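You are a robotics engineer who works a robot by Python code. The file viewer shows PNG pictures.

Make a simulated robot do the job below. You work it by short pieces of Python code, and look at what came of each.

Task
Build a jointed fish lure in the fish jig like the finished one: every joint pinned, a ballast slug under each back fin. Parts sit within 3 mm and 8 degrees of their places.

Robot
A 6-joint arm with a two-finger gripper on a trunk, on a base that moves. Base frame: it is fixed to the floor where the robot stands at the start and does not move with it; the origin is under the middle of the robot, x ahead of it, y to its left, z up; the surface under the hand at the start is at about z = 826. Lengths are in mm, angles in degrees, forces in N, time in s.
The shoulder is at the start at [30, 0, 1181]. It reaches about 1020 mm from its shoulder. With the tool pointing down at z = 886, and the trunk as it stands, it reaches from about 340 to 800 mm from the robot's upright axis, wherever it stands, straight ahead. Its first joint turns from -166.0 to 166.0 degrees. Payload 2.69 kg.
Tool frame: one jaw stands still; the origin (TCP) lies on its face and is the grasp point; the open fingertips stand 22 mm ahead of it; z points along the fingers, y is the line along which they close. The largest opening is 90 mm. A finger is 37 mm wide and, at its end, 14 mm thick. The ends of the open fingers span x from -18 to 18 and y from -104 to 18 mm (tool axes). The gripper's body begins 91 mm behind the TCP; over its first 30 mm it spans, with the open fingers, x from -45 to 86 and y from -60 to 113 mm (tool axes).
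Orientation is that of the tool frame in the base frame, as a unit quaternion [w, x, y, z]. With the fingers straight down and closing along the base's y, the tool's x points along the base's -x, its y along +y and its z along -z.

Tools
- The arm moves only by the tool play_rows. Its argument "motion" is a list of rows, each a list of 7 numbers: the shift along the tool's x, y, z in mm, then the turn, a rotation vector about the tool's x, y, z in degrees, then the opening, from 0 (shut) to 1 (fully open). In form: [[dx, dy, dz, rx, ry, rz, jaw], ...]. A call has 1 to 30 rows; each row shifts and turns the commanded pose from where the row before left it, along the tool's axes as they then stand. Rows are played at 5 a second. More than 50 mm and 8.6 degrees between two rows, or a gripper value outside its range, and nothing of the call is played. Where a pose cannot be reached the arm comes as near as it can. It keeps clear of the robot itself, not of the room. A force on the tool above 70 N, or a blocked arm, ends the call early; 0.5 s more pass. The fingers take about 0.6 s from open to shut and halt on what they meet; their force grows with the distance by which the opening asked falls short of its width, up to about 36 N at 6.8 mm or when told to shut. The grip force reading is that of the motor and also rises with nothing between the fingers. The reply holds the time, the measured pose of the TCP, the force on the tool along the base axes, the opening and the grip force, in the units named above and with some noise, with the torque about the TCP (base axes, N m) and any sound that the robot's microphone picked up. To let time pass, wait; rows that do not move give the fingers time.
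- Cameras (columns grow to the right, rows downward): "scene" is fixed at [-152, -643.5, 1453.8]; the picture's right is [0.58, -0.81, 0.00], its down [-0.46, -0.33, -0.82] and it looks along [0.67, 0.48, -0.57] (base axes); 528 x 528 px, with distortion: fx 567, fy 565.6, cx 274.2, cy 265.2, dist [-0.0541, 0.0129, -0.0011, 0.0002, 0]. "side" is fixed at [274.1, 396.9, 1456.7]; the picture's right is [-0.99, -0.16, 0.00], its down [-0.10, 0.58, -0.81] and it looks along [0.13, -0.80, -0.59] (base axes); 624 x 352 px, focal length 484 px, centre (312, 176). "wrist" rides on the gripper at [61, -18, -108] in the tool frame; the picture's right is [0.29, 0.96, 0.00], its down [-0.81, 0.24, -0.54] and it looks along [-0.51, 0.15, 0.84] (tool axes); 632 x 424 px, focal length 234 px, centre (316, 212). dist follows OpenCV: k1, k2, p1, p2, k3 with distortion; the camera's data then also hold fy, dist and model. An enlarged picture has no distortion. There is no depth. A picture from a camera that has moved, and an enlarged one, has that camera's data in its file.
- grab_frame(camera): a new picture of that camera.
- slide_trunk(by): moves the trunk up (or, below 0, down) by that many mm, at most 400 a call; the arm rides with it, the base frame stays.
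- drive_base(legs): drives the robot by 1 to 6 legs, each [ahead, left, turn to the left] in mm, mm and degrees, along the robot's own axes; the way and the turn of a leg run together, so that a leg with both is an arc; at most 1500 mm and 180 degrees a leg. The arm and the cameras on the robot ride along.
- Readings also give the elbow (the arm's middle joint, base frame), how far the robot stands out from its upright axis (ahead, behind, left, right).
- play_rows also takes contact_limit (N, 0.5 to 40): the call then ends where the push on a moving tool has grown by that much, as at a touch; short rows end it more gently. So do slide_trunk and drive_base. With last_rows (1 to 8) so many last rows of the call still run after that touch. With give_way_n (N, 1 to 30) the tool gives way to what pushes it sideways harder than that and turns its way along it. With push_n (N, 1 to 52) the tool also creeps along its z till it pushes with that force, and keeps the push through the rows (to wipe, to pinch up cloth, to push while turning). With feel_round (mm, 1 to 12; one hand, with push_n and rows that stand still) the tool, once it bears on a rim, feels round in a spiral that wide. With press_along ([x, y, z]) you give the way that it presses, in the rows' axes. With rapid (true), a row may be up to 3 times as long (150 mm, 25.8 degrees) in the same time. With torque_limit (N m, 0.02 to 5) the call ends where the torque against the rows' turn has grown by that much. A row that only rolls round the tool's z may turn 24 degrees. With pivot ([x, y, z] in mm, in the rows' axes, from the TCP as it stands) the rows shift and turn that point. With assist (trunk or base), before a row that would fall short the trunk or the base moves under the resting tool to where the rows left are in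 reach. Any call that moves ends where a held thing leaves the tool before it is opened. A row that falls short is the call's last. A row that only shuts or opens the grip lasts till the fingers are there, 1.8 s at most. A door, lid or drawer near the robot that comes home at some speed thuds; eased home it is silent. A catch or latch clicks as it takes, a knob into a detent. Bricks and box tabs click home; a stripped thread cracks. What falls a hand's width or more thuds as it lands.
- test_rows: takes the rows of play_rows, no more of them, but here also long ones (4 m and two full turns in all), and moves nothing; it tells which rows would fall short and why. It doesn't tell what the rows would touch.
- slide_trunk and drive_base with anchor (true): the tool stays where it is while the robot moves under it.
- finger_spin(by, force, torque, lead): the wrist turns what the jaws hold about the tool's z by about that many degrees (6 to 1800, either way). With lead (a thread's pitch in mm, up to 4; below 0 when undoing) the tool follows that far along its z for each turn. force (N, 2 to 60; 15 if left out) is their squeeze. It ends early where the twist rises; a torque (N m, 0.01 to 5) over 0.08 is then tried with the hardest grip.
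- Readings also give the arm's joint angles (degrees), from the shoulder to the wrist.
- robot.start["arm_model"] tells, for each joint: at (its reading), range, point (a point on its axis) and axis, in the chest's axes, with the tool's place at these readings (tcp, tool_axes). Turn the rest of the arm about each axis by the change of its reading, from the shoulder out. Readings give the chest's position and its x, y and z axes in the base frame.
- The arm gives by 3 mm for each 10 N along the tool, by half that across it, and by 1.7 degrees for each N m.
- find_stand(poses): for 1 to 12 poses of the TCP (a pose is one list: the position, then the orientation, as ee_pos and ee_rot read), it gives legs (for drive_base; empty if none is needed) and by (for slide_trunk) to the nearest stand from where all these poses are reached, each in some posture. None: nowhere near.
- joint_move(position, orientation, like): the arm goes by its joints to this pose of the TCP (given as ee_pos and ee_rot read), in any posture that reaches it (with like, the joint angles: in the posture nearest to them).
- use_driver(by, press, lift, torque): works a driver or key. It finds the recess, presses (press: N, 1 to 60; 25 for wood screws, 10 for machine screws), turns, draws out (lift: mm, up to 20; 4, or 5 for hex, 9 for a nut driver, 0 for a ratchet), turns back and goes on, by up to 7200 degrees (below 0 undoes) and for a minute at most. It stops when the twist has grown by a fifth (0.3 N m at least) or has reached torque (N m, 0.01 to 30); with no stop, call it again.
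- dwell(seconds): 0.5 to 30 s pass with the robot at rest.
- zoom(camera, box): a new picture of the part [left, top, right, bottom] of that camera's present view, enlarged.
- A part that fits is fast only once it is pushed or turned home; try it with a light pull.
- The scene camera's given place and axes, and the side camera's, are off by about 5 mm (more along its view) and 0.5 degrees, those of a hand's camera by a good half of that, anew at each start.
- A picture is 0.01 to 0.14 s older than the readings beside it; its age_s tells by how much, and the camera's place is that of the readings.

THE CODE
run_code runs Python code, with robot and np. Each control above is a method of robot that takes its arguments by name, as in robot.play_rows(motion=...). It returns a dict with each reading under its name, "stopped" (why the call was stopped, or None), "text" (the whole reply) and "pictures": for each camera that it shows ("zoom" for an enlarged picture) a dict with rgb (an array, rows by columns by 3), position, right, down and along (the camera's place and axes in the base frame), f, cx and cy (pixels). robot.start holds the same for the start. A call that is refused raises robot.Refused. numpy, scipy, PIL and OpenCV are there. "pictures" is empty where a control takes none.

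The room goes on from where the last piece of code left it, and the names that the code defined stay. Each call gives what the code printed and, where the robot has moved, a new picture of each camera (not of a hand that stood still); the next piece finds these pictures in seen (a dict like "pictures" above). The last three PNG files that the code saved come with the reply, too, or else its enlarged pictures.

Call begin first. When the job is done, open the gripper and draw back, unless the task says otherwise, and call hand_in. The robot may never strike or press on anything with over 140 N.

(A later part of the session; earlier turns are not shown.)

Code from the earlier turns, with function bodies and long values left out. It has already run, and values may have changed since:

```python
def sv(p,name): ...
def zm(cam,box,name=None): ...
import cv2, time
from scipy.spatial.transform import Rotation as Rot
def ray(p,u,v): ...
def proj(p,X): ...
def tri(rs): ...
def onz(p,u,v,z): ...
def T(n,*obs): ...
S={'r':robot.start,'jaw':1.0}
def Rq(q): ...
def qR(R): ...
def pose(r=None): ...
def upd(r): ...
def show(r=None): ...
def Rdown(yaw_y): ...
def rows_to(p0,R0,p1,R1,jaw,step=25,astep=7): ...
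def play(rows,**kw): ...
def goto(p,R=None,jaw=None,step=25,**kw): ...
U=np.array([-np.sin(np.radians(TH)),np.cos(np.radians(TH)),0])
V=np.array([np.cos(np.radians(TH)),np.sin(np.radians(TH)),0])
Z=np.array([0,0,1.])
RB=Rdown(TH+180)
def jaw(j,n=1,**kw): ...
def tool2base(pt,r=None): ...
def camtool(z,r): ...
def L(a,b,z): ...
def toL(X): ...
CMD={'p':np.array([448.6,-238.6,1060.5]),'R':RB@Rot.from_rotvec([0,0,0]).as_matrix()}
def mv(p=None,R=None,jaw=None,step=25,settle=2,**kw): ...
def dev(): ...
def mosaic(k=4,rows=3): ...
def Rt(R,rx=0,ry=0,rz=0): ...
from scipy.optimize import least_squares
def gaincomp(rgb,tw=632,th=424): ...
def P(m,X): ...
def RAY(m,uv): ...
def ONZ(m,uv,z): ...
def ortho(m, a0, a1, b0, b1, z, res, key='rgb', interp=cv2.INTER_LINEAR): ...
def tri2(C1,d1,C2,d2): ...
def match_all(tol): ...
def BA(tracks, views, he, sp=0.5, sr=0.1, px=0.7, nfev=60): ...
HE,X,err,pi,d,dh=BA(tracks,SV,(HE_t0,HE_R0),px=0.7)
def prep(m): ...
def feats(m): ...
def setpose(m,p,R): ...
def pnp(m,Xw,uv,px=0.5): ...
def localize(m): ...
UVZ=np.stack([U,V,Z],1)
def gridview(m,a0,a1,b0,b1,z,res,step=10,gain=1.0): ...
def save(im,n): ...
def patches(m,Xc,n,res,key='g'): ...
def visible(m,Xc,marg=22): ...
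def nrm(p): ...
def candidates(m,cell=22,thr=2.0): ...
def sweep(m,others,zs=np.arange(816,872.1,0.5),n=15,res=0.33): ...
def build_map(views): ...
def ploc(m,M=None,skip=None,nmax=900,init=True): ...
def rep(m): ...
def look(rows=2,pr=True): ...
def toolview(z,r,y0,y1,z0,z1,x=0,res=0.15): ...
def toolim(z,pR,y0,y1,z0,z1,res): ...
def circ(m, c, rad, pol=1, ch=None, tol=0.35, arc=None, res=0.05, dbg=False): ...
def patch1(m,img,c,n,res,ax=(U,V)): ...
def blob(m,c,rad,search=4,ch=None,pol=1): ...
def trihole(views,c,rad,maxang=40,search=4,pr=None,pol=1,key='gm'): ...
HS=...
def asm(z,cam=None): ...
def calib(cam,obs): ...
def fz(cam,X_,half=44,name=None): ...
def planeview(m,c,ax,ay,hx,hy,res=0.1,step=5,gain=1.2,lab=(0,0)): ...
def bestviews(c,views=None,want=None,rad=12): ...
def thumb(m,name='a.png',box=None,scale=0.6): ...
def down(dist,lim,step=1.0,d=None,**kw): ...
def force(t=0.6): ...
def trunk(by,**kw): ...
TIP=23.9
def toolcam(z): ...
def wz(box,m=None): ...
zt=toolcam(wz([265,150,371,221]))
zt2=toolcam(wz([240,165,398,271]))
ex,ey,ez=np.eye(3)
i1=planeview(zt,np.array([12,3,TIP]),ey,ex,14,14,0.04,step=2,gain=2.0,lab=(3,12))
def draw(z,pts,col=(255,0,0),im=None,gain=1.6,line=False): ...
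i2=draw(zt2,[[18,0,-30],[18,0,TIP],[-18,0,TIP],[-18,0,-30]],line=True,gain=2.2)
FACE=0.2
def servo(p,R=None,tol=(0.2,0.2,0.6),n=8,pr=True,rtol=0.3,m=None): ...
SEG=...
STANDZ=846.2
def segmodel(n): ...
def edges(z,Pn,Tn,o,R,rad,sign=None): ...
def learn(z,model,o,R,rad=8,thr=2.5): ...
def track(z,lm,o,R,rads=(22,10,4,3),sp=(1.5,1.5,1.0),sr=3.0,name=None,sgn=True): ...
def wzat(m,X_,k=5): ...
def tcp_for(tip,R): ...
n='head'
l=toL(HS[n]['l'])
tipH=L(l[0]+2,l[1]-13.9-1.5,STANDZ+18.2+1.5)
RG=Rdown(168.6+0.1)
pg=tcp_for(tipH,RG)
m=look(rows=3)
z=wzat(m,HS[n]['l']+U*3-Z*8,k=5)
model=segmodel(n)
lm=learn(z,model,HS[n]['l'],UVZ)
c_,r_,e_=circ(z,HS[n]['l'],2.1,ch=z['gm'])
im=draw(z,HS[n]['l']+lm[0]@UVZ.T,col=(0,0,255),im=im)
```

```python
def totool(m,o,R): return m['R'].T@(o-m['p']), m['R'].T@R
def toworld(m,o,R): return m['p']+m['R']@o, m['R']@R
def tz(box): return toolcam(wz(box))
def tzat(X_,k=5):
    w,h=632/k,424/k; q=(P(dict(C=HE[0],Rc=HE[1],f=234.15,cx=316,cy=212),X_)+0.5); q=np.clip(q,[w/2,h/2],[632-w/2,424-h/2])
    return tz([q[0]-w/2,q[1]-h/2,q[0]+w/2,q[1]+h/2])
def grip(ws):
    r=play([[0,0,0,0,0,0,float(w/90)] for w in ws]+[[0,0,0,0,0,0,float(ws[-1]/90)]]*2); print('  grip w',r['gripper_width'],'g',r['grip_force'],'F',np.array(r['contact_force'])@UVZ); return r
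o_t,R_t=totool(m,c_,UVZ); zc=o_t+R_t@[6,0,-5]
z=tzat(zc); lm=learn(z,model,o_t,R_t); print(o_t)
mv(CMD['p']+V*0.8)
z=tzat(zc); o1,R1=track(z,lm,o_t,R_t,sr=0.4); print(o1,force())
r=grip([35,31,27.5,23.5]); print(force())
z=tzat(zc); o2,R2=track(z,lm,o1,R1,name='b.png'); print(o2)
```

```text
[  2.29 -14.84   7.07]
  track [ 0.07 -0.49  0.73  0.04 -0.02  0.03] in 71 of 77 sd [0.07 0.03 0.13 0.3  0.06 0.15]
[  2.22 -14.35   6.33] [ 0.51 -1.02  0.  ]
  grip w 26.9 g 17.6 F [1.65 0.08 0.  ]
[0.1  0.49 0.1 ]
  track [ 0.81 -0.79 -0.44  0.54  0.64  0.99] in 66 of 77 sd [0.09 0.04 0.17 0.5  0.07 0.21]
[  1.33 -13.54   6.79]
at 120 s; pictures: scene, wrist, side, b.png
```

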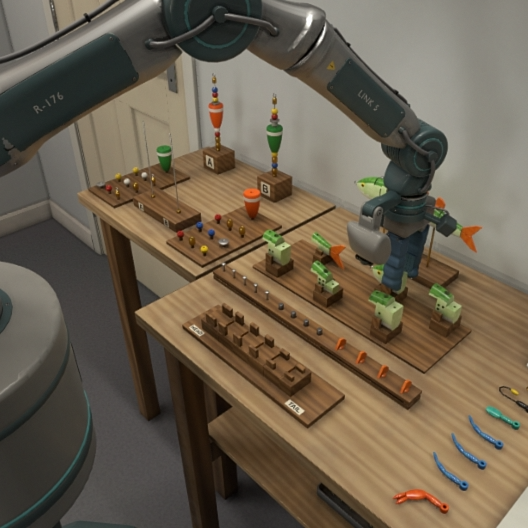

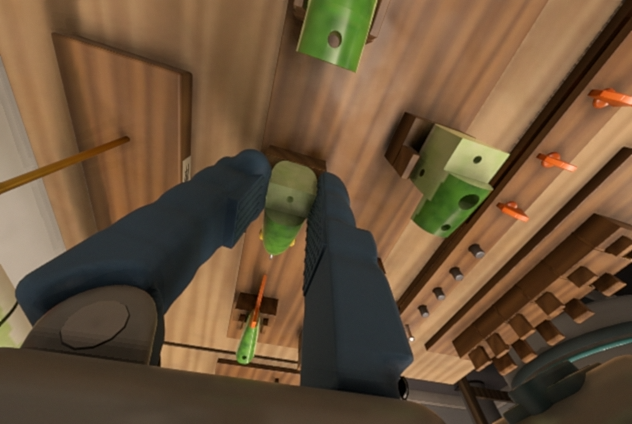

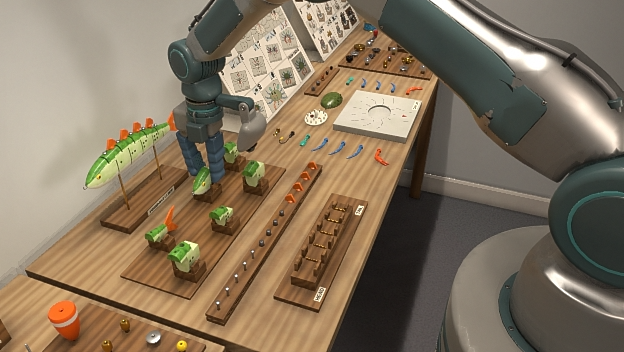

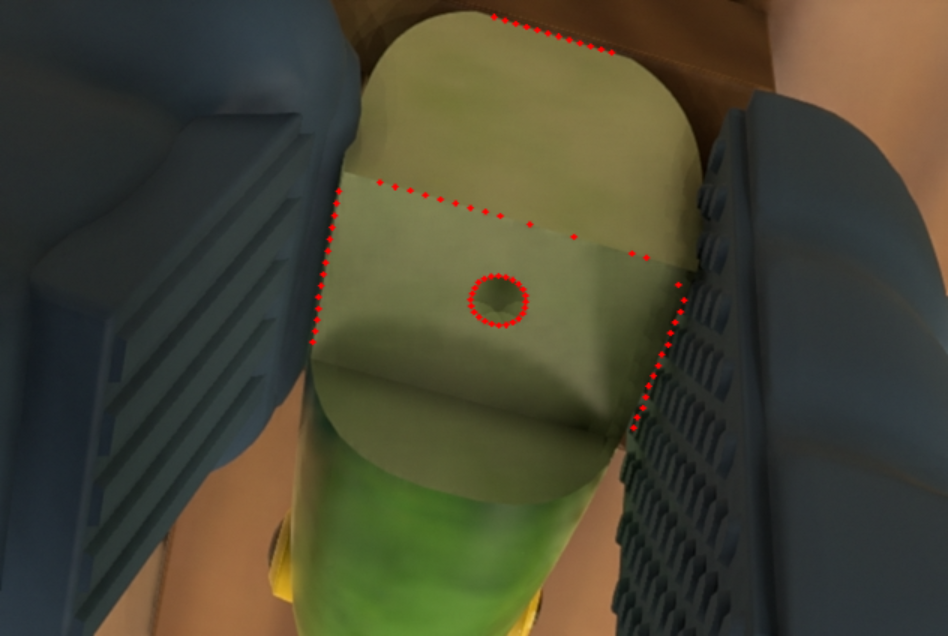

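```python
r=trunk(45); show(); z=tzat(zc); o3,R3=track(z,lm,o2,R2)
JZ=850.15
def jigb(a): return -88.55+(a-60)*0.0017
JA={'head':43.85,'s1':7.85,'s2':-28.15,'s3':-64.15,'s4':-100.15}
RJ=Rot.from_rotvec([0,0,-0.1],degrees=True).as_matrix()@UVZ
def tool_for(o_w,R_w,o_t,R_t):
    R=R_w@R_t.T; return o_w-R@o_t,R
tgt=L(JA[n],jigb(JA[n]),JZ+HS[n]['l'][2]-STANDZ)
pt,Rt_=tool_for(tgt,RJ,o3,R3); print(toL(pt),Rot.from_matrix(RB.T@Rt_).as_rotvec(degrees=True))
mv(CMD['p']+Z*35); mv(pt+Z*76,Rt_); mv(pt+Z*26,Rt_); show()
z=tzat(zc); o4,R4=track(z,lm,o3,R3,name='b.png')
pt,Rt_=tool_for(tgt,RJ,o4,R4)
m=look(rows=3); thumb(m,scale=0.5)
```

```text
t 121.6 p [ 604.9 -370.2  934.3] z [-0.0044, -0.001, -1.0] yaw_y 168.64 F [0.2, 0.3, -0.1] T [-0.04, -0.03, 0.01] w 26.9 g 18.2 stop None
  track [-0.01 -0.04  0.03 -0.15 -0.01  0.16] in 65 of 77 sd [0.1  0.04 0.18 0.52 0.07 0.22]
[  44.84 -102.07  894.05] [-0.45 -0.47 -1.25]
t 126.8 p [ 358.8 -175.4  921.5] z [-0.0064, 0.0077, -1.0] yaw_y 169.70 F [-0.6, -0.1, 0.3] T [0.01, 0.0, 0.01] w 26.9 g 17.8 stop None
  track [-0.14 -0.04  0.24 -0.26 -0.01 -0.07] in 61 of 77 sd [0.12 0.05 0.22 0.65 0.08 0.27]
true [  46.27 -102.31  920.82] rot [-0.11  0.06  0.13] | t-cmd [ 1.43 -0.24  0.76] t-read [ 0.97 -0.14 -0.68] n 283 849 e 0.067 sd [0.07 0.08 0.05]
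at 127 s; pictures: scene, wrist, side, b.png, a.png
```

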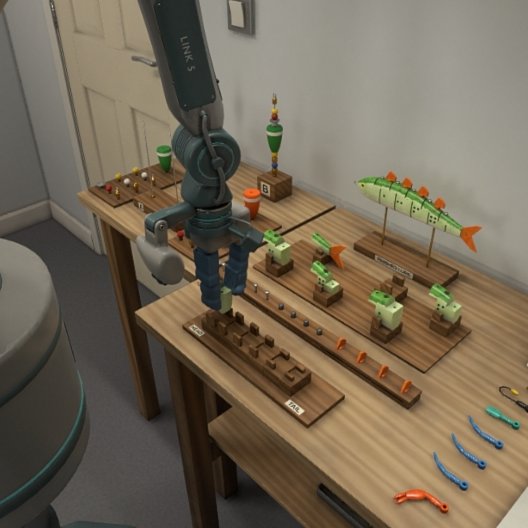

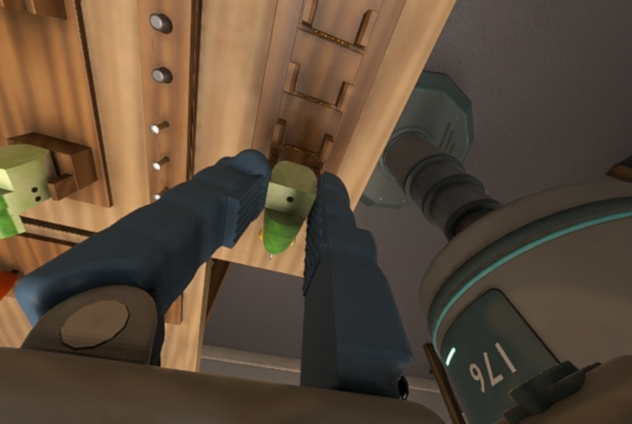

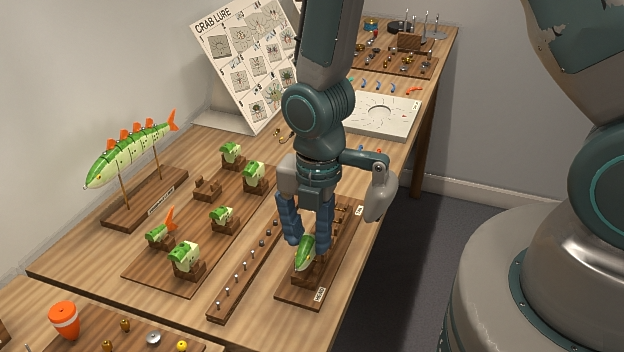

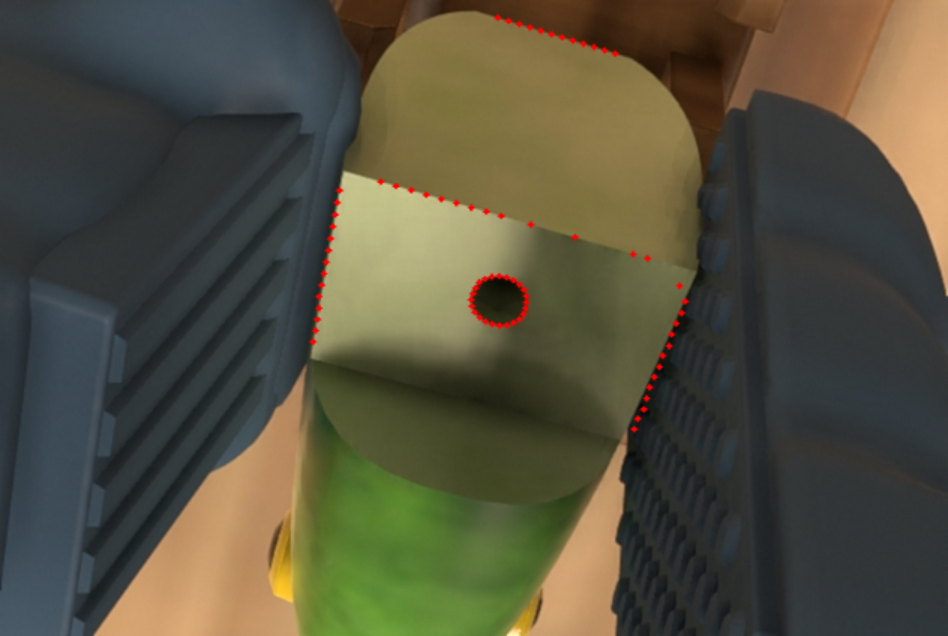

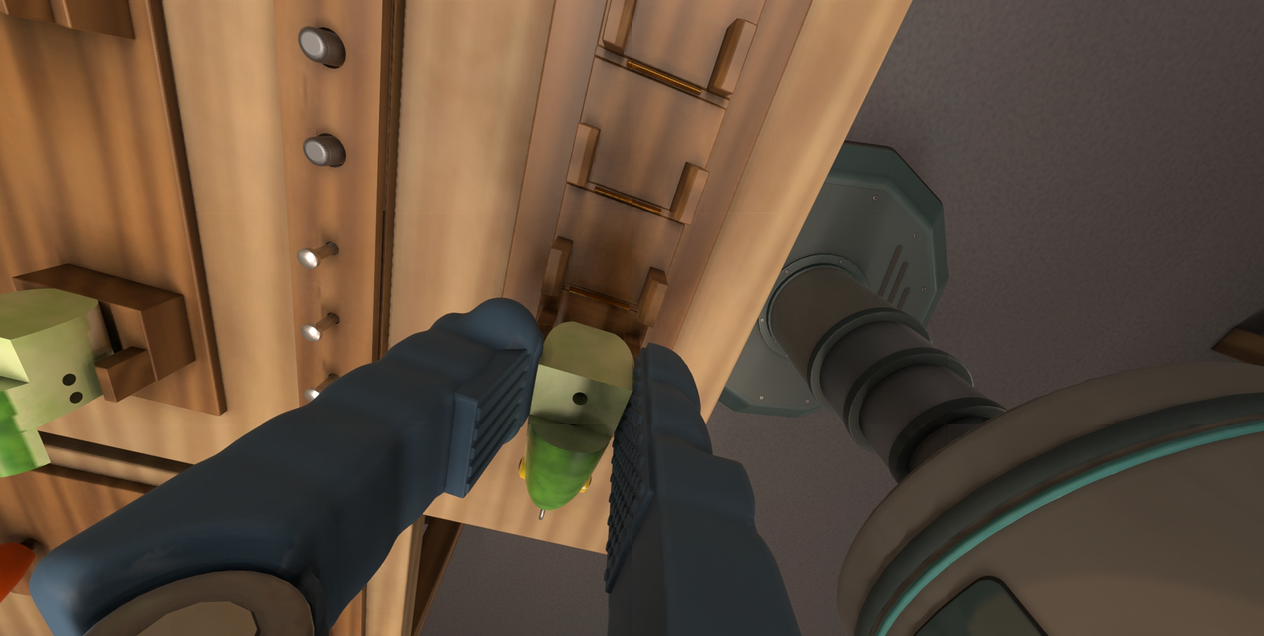

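```python
def servo2(Xw,xt,R,tol=(0.2,0.2,3.0),n=10,rtol=0.6,m=None,rows=2,pr=True):
    # bring the tool-frame point xt to the world point Xw with orientation R
    for i in range(n):
        if m is None or i>0: m=look(pr=False,rows=rows)
        e=(Xw-(m['p']+m['R']@xt))@UVZ; er=Rot.from_matrix(m['R'].T@R).as_rotvec(degrees=True)
        if pr: print('  servo',i,'err',e,'rot',er,'n',m['nin'])
        if np.linalg.norm(e)>8 or m['nin']<25: raise RuntimeError('servo odd')
        m['e']=e
        if (np.abs(e)<=tol).all() and np.abs(er).max()<=rtol: return m
        if i==n-1: break
        g=np.where(np.abs(e)>0.9,0.9,0.6)*(np.abs(e)>np.array(tol)*0.6)
        rv=er*(np.abs(er)>rtol)*0.7; Rn=CMD['R']@Rot.from_rotvec(rv,degrees=True).as_matrix()
        r=mv(CMD['p']+UVZ@(e*g)+CMD['R']@xt-Rn@xt,Rn)
        if r['stopped']: raise RuntimeError('stopped')
    print('servo: not within tolerance'); return m
def tdown(m,Xz,xt,extra=0,lim=4):
    h=(m['p']+m['R']@xt)[2]-Xz; by=int(round(h+extra)); r=trunk(-by,contact_limit=lim); return r
h=HS[n]['l'][2]-STANDZ; bl=np.array([5,0,-h+4]); xt=o4+R4@bl; Xw=tgt+RJ@bl
m=servo2(Xw+Z*26,xt,Rt_,m=m)
r=tdown(m,Xw[2]+8,xt); print(force()); m=look(); print('belly err',(m['p']+m['R']@xt-Xw)@UVZ); thumb(m)
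```

```text
servo 0 err [-1.22  0.47 -0.97] rot [ 0.36 -0.05 -0.07] n 283
  servo 1 err [ 0.29 -0.12 -0.5 ] rot [ 0.33 -0.05 -0.05] n 227
  servo 2 err [ 0.21 -0.05 -0.54] rot [ 0.32 -0.05 -0.04] n 232
  servo 3 err [ 0.22 -0.05 -0.53] rot [ 0.33 -0.05 -0.04] n 231
  servo 4 err [ 0.21 -0.06 -0.53] rot [ 0.32 -0.05 -0.04] n 230
  servo 5 err [ 0.2  -0.07 -0.54] rot [ 0.32 -0.05 -0.04] n 231
  servo 6 err [0.34 0.7  0.23] rot [ 0.33 -0.04 -0.04] n 226
  servo 7 err [-0.4  -0.45  0.59] rot [ 0.34 -0.05 -0.01] n 231
  servo 8 err [-0.34 -0.34  0.55] rot [ 0.33 -0.03 -0.04] n 230
  servo 9 err [-0.35  0.3   0.34] rot [ 0.33 -0.06 -0.06] n 226
servo: not within tolerance
[-0.37 -0.33 -0.8 ]
true [  45.25 -102.1   902.  ] rot [-0.12  0.1   0.07] | t-cmd [ 1.07 -0.26 -0.06] t-read [-0.4  -0.17  0.3 ] n 228 630 e 0.075 sd [0.07 0.09 0.07]
belly err [ 0.18 -0.28  8.15]
at 135 s; pictures: scene, wrist, side, a.png
```

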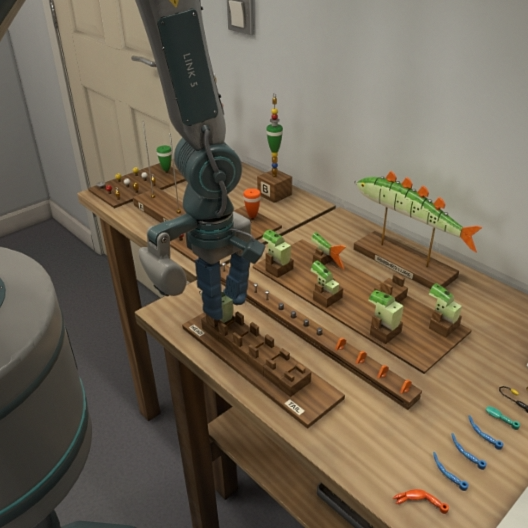

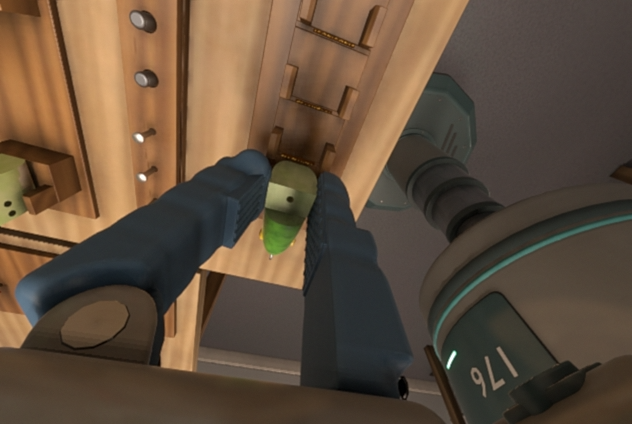

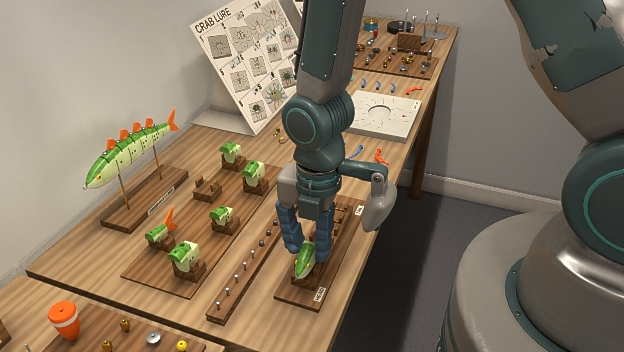

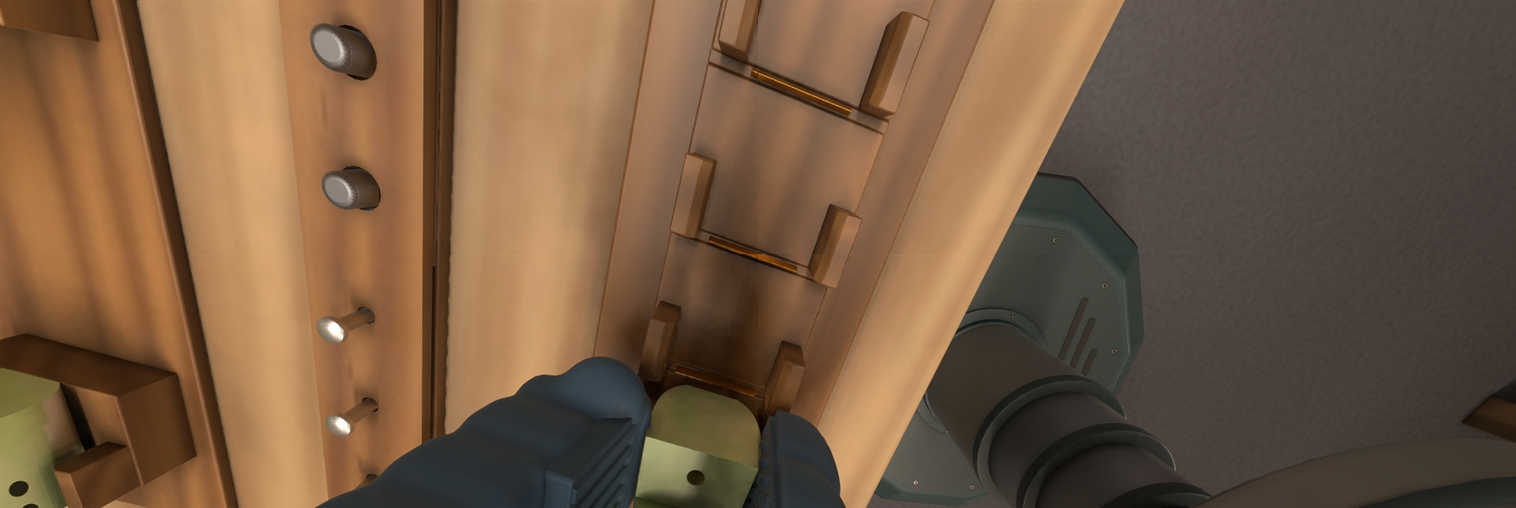

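```python
r=trunk(-8,contact_limit=4); F=force(); m=look(); print(F,'belly err',(m['p']+m['R']@xt-Xw)@UVZ)
if F[2]<2:
    r=trunk(-1); F=force(); m=look(); print(F,'belly err',(m['p']+m['R']@xt-Xw)@UVZ)
z=tzat(zc); o5,R5=track(z,lm,o4,R4,name='b.png'); print(toL(toworld(m,o5,R5)[0]),toL(tgt))
```

```text
true [  44.89 -101.69  893.55] rot [-0.18  0.08  0.09] | t-cmd [ 0.71  0.15 -0.5 ] t-read [ 0.69 -0.15 -0.15] n 221 607 e 0.063 sd [0.07 0.09 0.08]
[ 0.33  0.65 -0.5 ] belly err [-0.17  0.1  -0.31]
true [  45.36 -101.82  893.33] rot [-0.11  0.08  0.13] | t-cmd [1.17 0.02 0.28] t-read [-0.85 -0.59 -1.47] n 219 606 e 0.060 sd [0.07 0.09 0.08]
[-0.84  0.88  2.6 ] belly err [ 0.29  0.01 -0.51]
  track [ 0.5   0.06 -0.6   0.62 -1.87 -0.03] in 61 of 77 sd [0.1  0.05 0.19 0.62 0.07 0.25]
[ 44.49 -88.37 886.11] [ 43.85 -88.58 887.17]
at 138 s; pictures: scene, wrist, side, b.png
```

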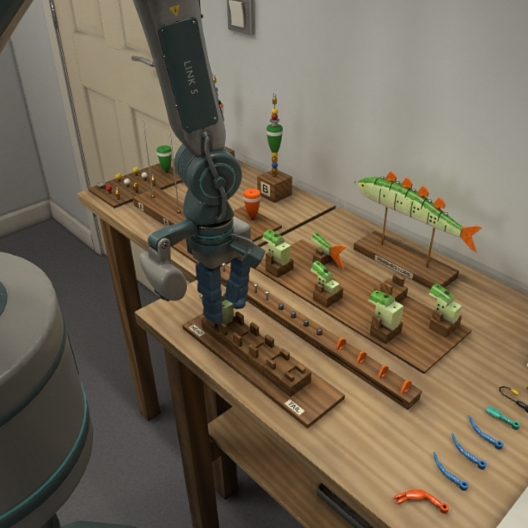

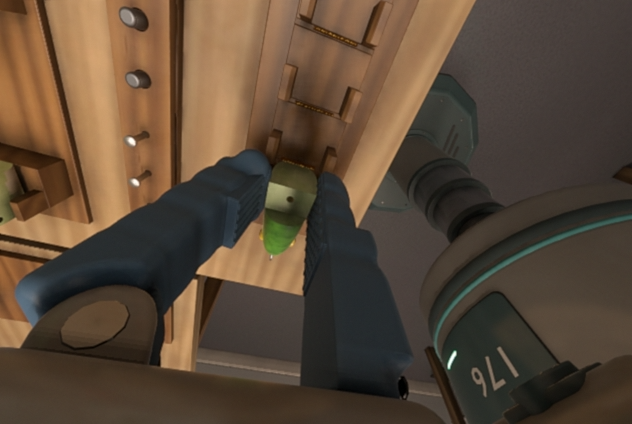

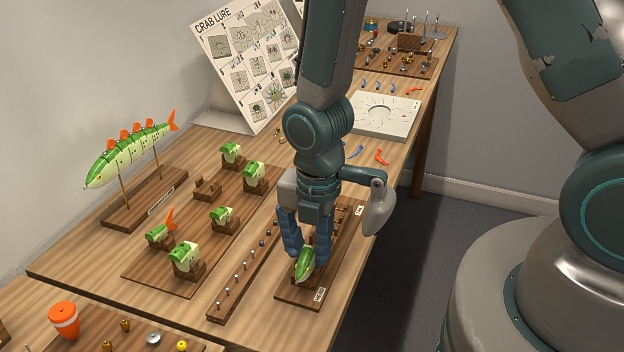

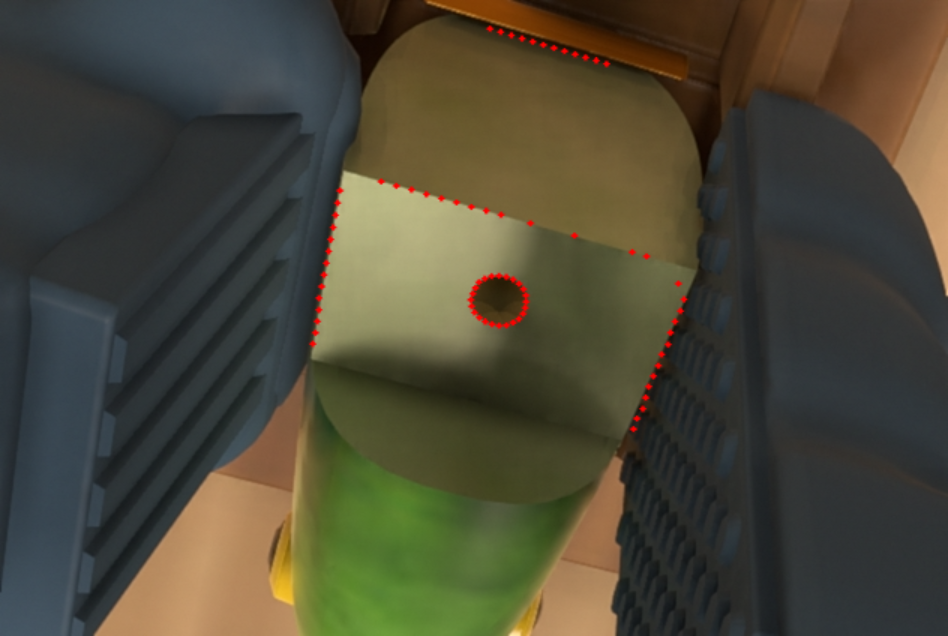

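```python
def release(w,off=1.5,up=45,d=None):
    r=play([[0,0,0,0,0,0,float(w/90)]]*3); print('  open',r['gripper_width'],np.array(r['contact_force'])@UVZ)
    d=CMD['R'][:,1] if d is None else d
    mv(CMD['p']+d*off+Z*1.0); r=trunk(up,contact_limit=5); return r
release(38)
m1=look(); mv(CMD['p']-U*45+V*5+Z*10); m2=look()
for m in (m1,m2): m['gm']=m['rgb'][...,1].astype(np.float32)
HJ={}
def holeat(m,c,rad,search=2.5):
    z=wzat(m,c,k=6); b,q=blob(z,c,rad,search,ch=z['gm']); b,r_,e=circ(z,b,rad,ch=z['gm']); return b,r_,e,q,z
HJ['head']={'l':trihole([m1,m2],tgt,2.1,maxang=50,pr='head l')}; print(toL(tgt))
for m in (m1,m2): print(toL(circ(m,tgt,2.1,ch=m['gm'])[0]))
save(gridview(m2,20,105,-110,-65,tgt[2],0.07),'a.png')
```

```text
open 37.4 [0.53 0.1  3.5 ]
true [  44.46 -103.63  938.31] rot [-0.06  0.02  0.15] | t-cmd [ 0.31 -0.29 -0.75] t-read [ 0.34 -0.17 -0.09] n 241 726 e 0.093 sd [0.08 0.11 0.07]
true [ -0.8  -98.37 949.59] rot [-0.07 -0.08  0.12] | t-cmd [ 0.04 -0.03  0.52] t-read [-0.18  0.35  0.49] n 392 900 e 0.076 sd [0.05 0.09 0.05]
head l few 1
[ 43.85 -88.58 887.17]
[ 44.1  -88.15 887.17]
[ 44.26 -88.14 887.17]
at 144 s; pictures: scene, wrist, side, a.png
```

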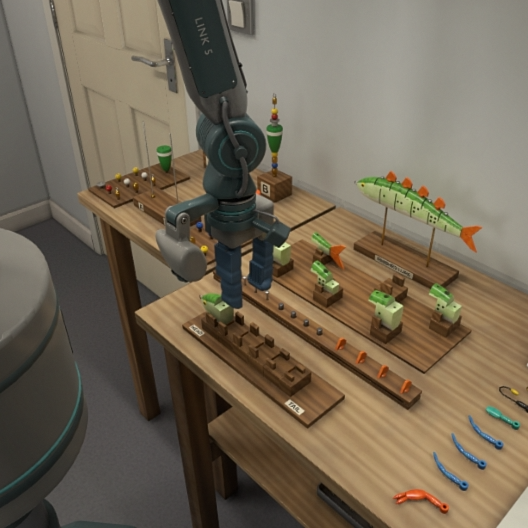

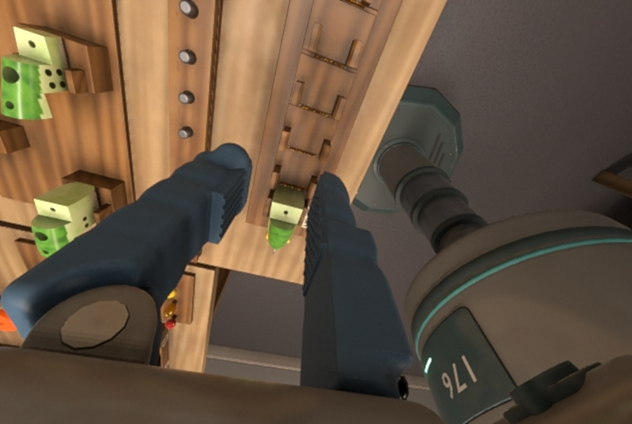

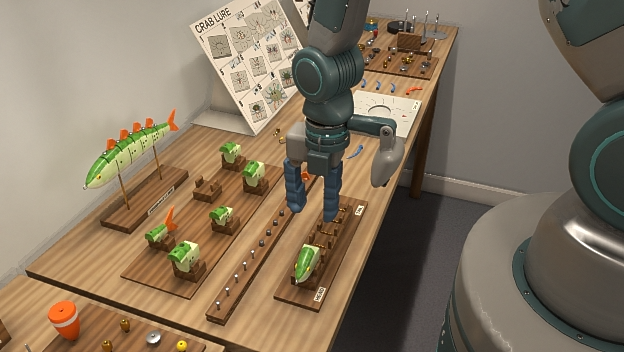

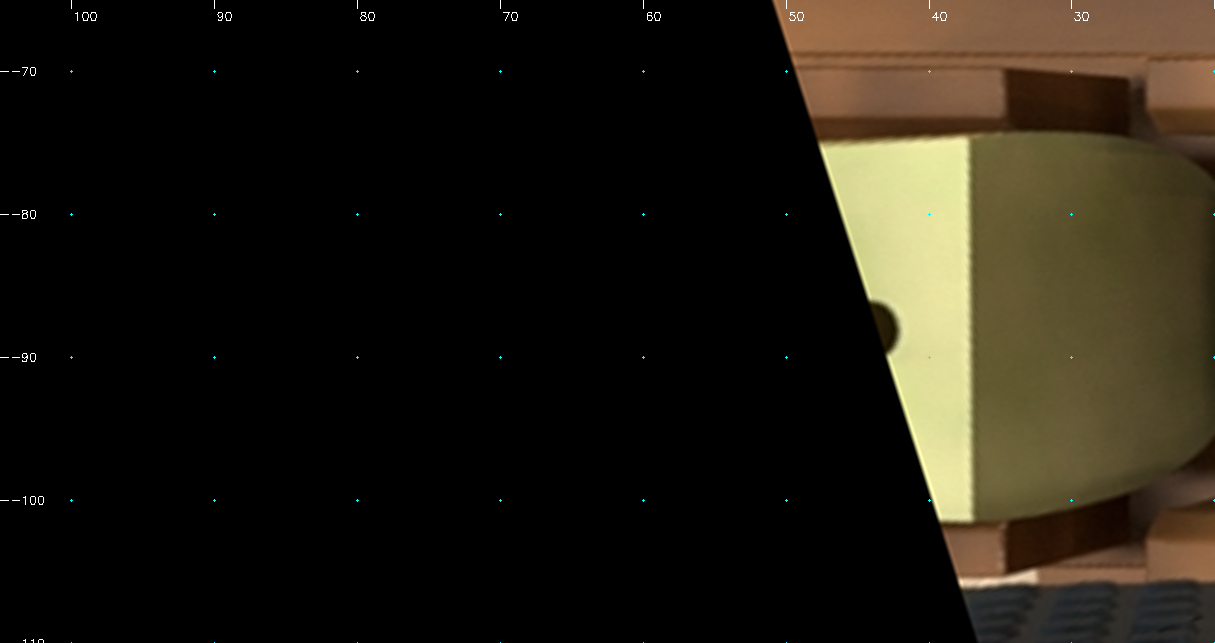

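```python
HJ['head']={'l':L(44.1,-88.15,887.17)}
GR={'s1':dict(da=8,yaw=0.0,tilt=0,Wc=14.25,hc=28,tip=21.8),'s2':dict(da=9,yaw=1.4,tilt=0,Wc=13.8,hc=27,tip=21.0),
    's3':dict(da=9,yaw=3.2,tilt=3,Wc=12.25,hc=25,tip=18.6),'s4':dict(da=10,yaw=4.3,tilt=8,Wc=9.9,hc=22,tip=14.9)}
def Rgrasp(yaw,tilt):
    # tilt>0: the fingertips swing toward the fixed finger's side (+y), so the moving finger comes lower
    return Rt(Rdown(168.7+yaw),rx=-tilt)
ST={}
def approach_seg(n,gap=1.4):
    g=GR[n]; l=HS[n]['l'] if 'l' in HS[n] else HS[n]['o']; R=Rgrasp(g['yaw'],g['tilt']); t=np.radians(g['tilt'])
    cpt=l+U*g['da']-V*g['Wc']; cpt[2]=STANDZ+g['hc']
    s=(g['hc']-g['tip'])/np.cos(t); xt=np.array([0,FACE,TIP-s]); yh=R[:,1]*[1,1,0]; yh/=np.linalg.norm(yh)
    Xw=cpt+yh*gap; p=Xw-R@xt; w=2*g['Wc']+15
    ST.update(n=n,cpt=cpt,xt=xt,R=R,yh=yh,l=l)
    c=CMD['p'].copy(); zt=max(c[2],p[2]+75); mv(np.array([c[0],c[1],zt])); mv(np.array([p[0],p[1],zt]),R,jaw=w/90); mv(p+Z*45)
    m=servo2(Xw+Z*45,xt,R,tol=(0.6,0.45,3))
    tdown(m,Xw[2],xt,extra=-0.3); m=look(rows=3); print('F',force(),'tip above floor %.2f'%((m['p']+m['R']@[0,FACE,TIP])[2]-STANDZ))
    return m
def learn_seg(n,m,model):
    l=ST['l']; z=wzat(m,l+U*14-Z*3,k=4)
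    k='l' if 'l' in HS[n] else 'f'
    c_,r_,e_=circ(z,HS[n][k],2.1 if k=='l' else 2.55,ch=z['gm']); d=c_-HS[n][k]; print('hole off',d@UVZ,'r %.2f e %.3f'%(r_,e_))
    o_t,R_t=totool(m,l+d,RJ); ST['zc']=o_t+R_t@[14,0,-3]
    z=tzat(ST['zc'],k=4); ST['lm']=learn(z,model,o_t,R_t); ST['o'],ST['Rs']=o_t,R_t
    ST['cs']=RJ.T@(ST['cpt']-l)
    im=draw(z,o_t+model[0]@R_t.T,gain=1); im=draw(z,o_t+ST['lm'][0]@R_t.T,col=(0,0,255),im=im); save(cv2.resize(im,None,fx=1.5,fy=1.5),'a.png')
def retrack(name=None,**kw):
    z=tzat(ST['zc'],k=4); ST['o'],ST['Rs']=track(z,ST['lm'],ST['o'],ST['Rs'],name=name,**kw)
def gap_now(): return FACE-(ST['o']+ST['Rs']@ST['cs'])[1]
def close_gap():
    for i in range(4):
        gp=gap_now(); print('  gap %.2f'%gp,'tip above floor %.2f'%((ST['Rs'].T@(np.array([0,FACE,TIP])-ST['o']))[2]+ST['l'][2]-STANDZ))
        if gp<0.55: break
        mv(CMD['p']-ST['yh']*(gp-0.25)); retrack(sr=0.4)
n='s1'; m=approach_seg(n); learn_seg(n,m,segmodel(n)); close_gap()
W2=2*GR[n]['Wc']; grip([W2+7,W2+3,W2-0.5,W2-4.5]); retrack('b.png'); print(gap_now(),force())
```

```text
servo 0 err [ 0.18  0.08 -0.85] rot [ 0.   -0.34 -0.34] n 243
true [-141.03   90.17  891.99] rot [0.   0.29 0.36] | t-cmd [ 0.32 -0.41  1.09] t-read [1.01 0.32 0.59] n 281 579 e 0.083 sd [0.05 0.06 0.04]
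F [-0.88 -0.84 -0.2 ] tip above floor 21.89
hole off [-0.02 -0.26  0.  ] r 2.13 e 0.019
  gap 1.55 tip above floor 21.89
  track [ 0.58 -1.08  0.13  0.04 -0.   -0.25] in 103 of 109 sd [0.06 0.01 0.08 0.18 0.08 0.08]
  gap 0.50 tip above floor 21.77
  grip w 28.0 g 20.7 F [-0.14  0.33  0.9 ]
  track [-0.58 -0.55  0.02  0.27 -0.    0.33] in 100 of 109 sd [0.07 0.01 0.1  0.22 0.11 0.09]
0.016957836314481167 [-1.26 -0.15  1.3 ]
at 156 s; pictures: scene, wrist, side, a.png, b.png
```

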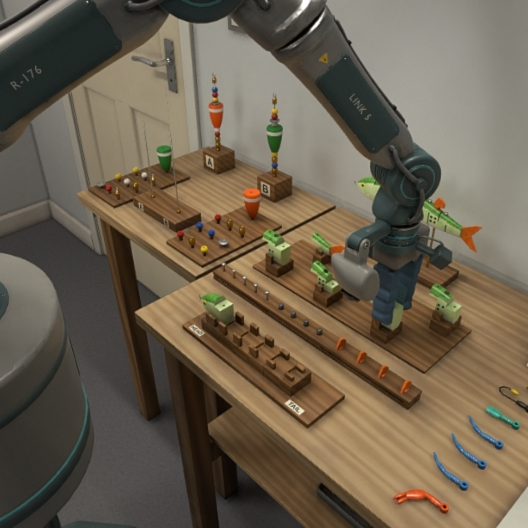

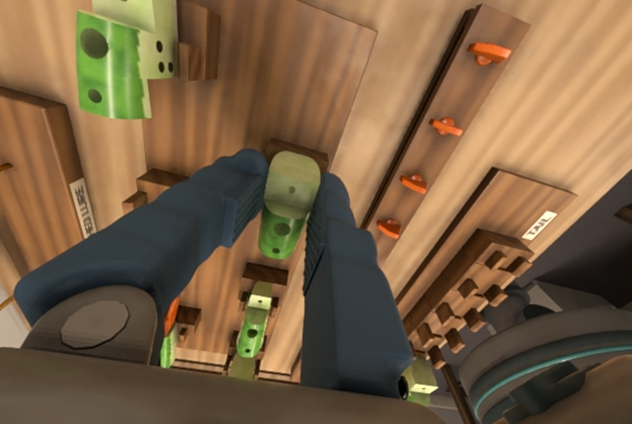

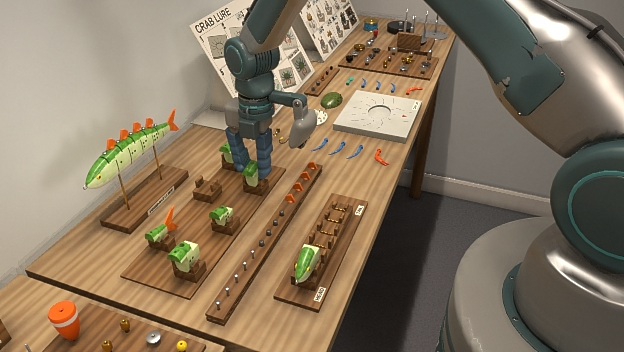

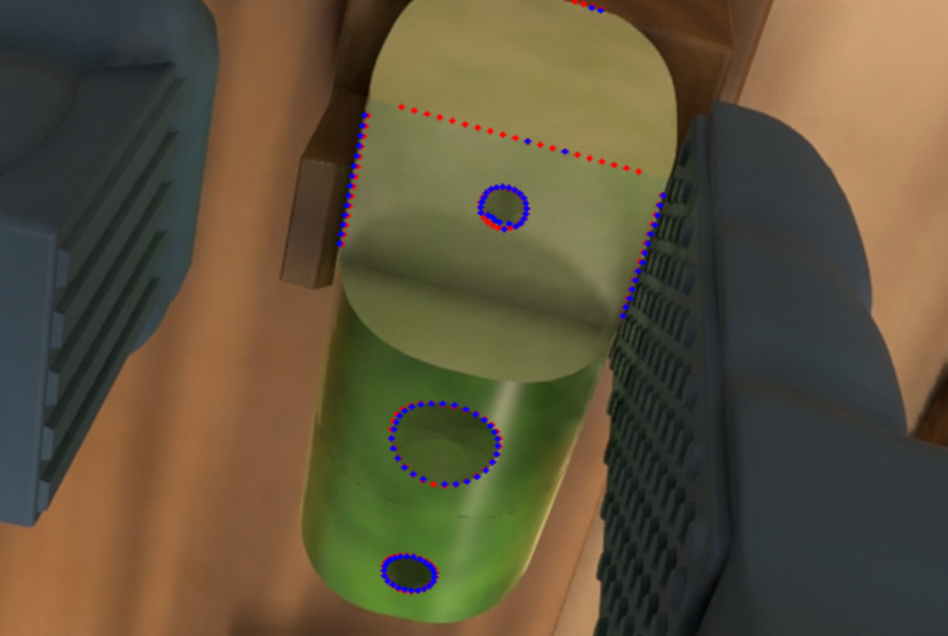

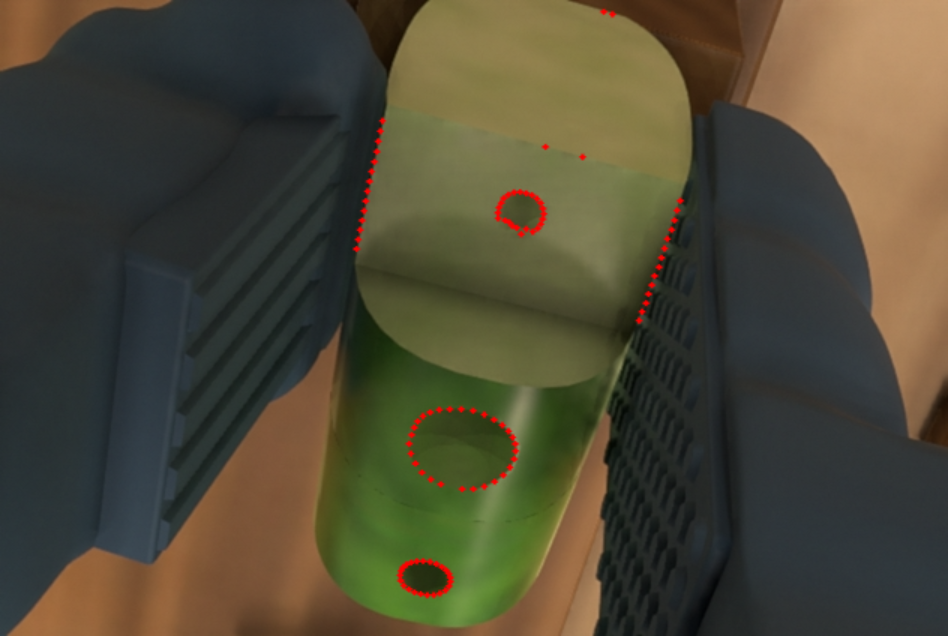

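```python
def carry_seg(n,tgt,H=42):
    r=trunk(45); retrack()
    pt,R=tool_for(tgt,RJ,ST['o'],ST['Rs']); print('tool',toL(pt),Rot.from_matrix(RB.T@R).as_rotvec(degrees=True))
    c=CMD['p'].copy(); zt=pt[2]+80; mv(np.array([c[0],c[1],zt])); mv(pt+Z*80,R); mv(pt+Z*(H+6)); retrack('b.png')
    pt,R=tool_for(tgt,RJ,ST['o'],ST['Rs'])
    h=tgt[2]-JZ; bl=np.array([ST.get('bx',12),0,-h+6]); ST['xb']=ST['o']+ST['Rs']@bl; ST['Xb']=tgt+RJ@bl; ST['Rp']=R
    m=servo2(ST['Xb']+Z*(H+6),ST['xb'],R,tol=(0.3,0.3,3))
    tdown(m,ST['Xb'][2]+8,ST['xb']); m=look(); print(force(),'belly err',(m['p']+m['R']@ST['xb']-ST['Xb'])@UVZ); return m
def seat(m,tgt):
    tdown(m,ST['Xb'][2],ST['xb'],extra=-0.2)
    for i in range(3):
        F=force(); m=look(pr=False); e=(m['p']+m['R']@ST['xb']-ST['Xb'])@UVZ; print(F,'belly err',e)
        if F[2]>1.8 or e[2]<-0.25: break
        trunk(-1)
    retrack('b.png'); print(toL(toworld(m,ST['o'],ST['Rs'])[0]),toL(tgt)); return m
tgt=L(JA[n]+0.05,jigb(JA[n])+0.1,JZ+HS[n]['l'][2]-STANDZ)
m=carry_seg(n,tgt); thumb(m)
```

```text
track [ 0.01  0.02 -0.   -0.06  0.05 -0.03] in 100 of 109 sd [0.07 0.01 0.09 0.22 0.09 0.1 ]
tool [  16.22 -102.53  895.85] [-0.24  0.24  0.21]
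  track [ 0.04 -0.01 -0.06 -0.04  0.06 -0.02] in 101 of 109 sd [0.06 0.01 0.09 0.21 0.1  0.09]
  servo 0 err [-1.1  -0.52 -0.74] rot [ 0.05 -0.03  0.03] n 325
  servo 1 err [ 0.05 -0.21 -0.22] rot [ 0.08 -0.01 -0.  ] n 323
true [  15.94 -102.26  904.6 ] rot [-0.04  0.   -0.  ] | t-cmd [0.71 0.58 0.75] t-read [ 0.64  0.49 -0.4 ] n 264 714 e 0.070 sd [0.05 0.08 0.06]
[ 0.16  0.27 -0.4 ] belly err [-0.29  0.2   8.68]
at 166 s; pictures: scene, wrist, side, b.png, a.png
```

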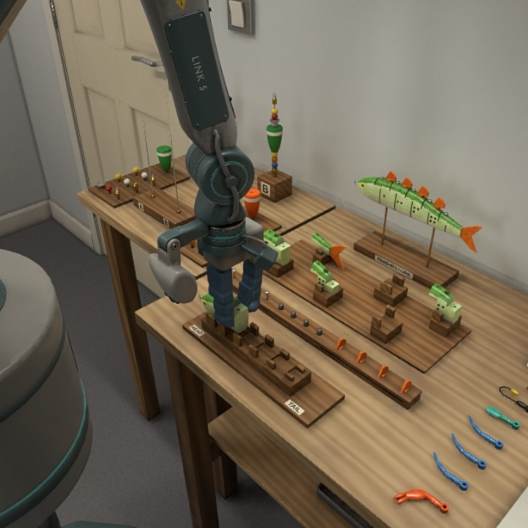

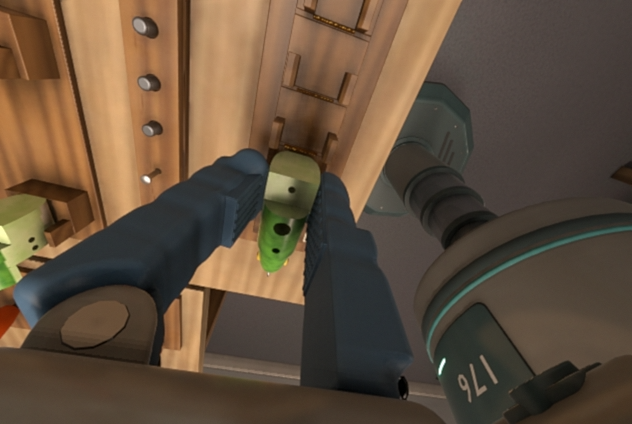

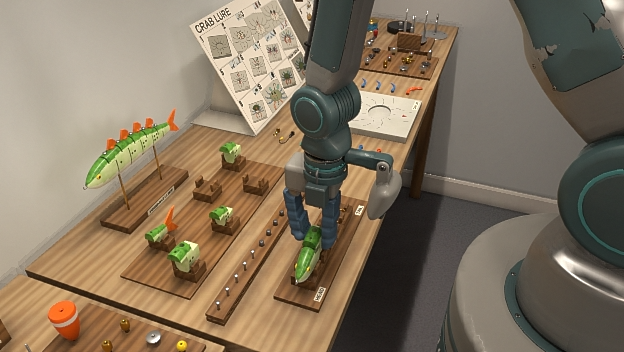

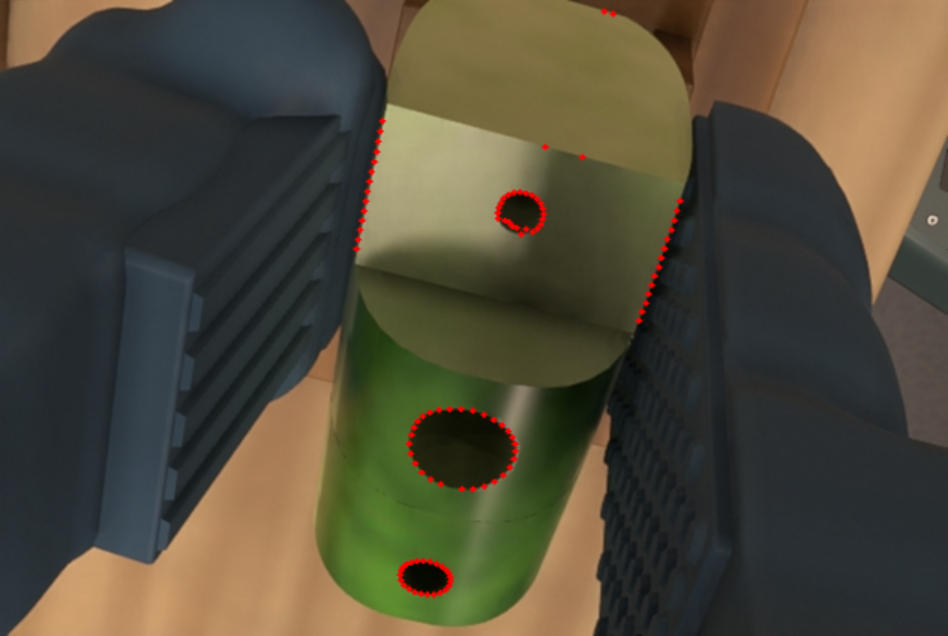

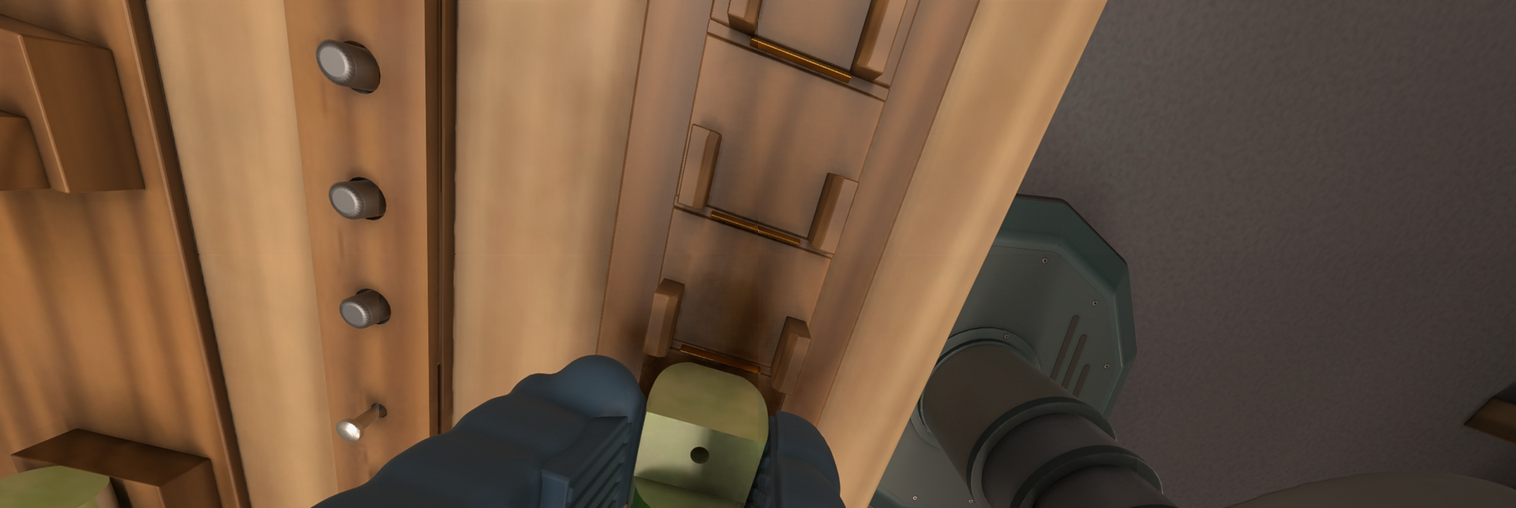

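```python
def inspect(n,tgt,z_=None):
    # camera straight above the front pin hole
    f=tgt+(U*36 if n!='tail' else 0*U); pc=np.array([f[0],f[1],0]); p=pc-RB@HE[0]*[1,1,0]; p[2]=z_ or max(CMD['p'][2],935)
    mv(p,RB); m=look(); m['gm']=m['rgb'][...,1].astype(np.float32); out={}
    for k,r_ in (('l',2.1),('B',4.9),('f',2.55)):
        if k in HS[n]:
            ref='l' if 'l' in HS[n] else 'f'
            c=tgt+RJ@np.array([{'l':0,'B':18,'f':36}[k]-{'l':0,'f':36}[ref],0,HS[n][k][2]-HS[n][ref][2]])
            b,rr,e,q,z=holeat(m,c,r_); out[k]=b; print(n,k,toL(b),'nominal',toL(c),'r %.2f e %.3f q %.2f'%(rr,e,q))
    HJ[n]=out; save(planeview(z,b,-U,V,9,7,0.025,step=1,gain=1.8),'a.png'); return m
m=seat(m,tgt); release(38); m=inspect(n,tgt); print(toL(HJ['head']['l']))
```

```text
[ 0.51 -0.   -0.2 ] belly err [-0.35 -0.12  0.58]
[-0.41  0.49 -0.7 ] belly err [-0.34  0.25  0.22]
[0.02 0.1  1.6 ] belly err [-0.33  0.39 -0.54]
  track [ 0.08  0.   -0.08  0.04 -0.26  0.  ] in 101 of 109 sd [0.08 0.01 0.11 0.21 0.14 0.09]
[  7.69 -88.09 890.07] [  7.9  -88.54 890.74]
  open 38.1 [ 0.65 -0.84  0.6 ]
true [ 112.32 -106.27  940.22] rot [-0.14  0.14  0.32] | t-cmd [1.06 0.32 0.37] t-read [0.41 0.97 0.22] n 226 548 e 0.078 sd [0.06 0.1  0.07]
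code20:14: RuntimeWarning: invalid value encountered in divide
  w=np.clip(st/np.percentile(st,60),0,1)
Traceback (most recent call last):
  File "code36", line 12, in <module>
    m=seat(m,tgt); release(38); m=inspect(n,tgt); print(toL(HJ['head']['l']))
                                  ~~~~~~~^^^^^^^
  File "code36", line 10, in inspect
    b,rr,e,q,z=holeat(m,c,r_); out[k]=b; print(n,k,toL(b),'nominal',toL(c),'r %.2f e %.3f q %.2f'%(rr,e,q))
               ~~~~~~^^^^^^^^
  File "code33", line 11, in holeat
    z=wzat(m,c,k=6); b,q=blob(z,c,rad,search,ch=z['gm']); b,r_,e=circ(z,b,rad,ch=z['gm']); return b,r_,e,q,z
                                                                 ~~~~^^^^^^^^^^^^^^^^^^^^
  File "code20", line 15, in circ
    o=least_squares(lambda x:np.append((np.linalg.norm(pts-x[:2],axis=1)-x[2])*w,0.1*(x[2]-rad)),[0,0,rad],loss='cauchy',f_scale=0.08)
ValueError: Residuals are not finite in the initial point.
at 176 s; pictures: scene, wrist, side, b.png
```

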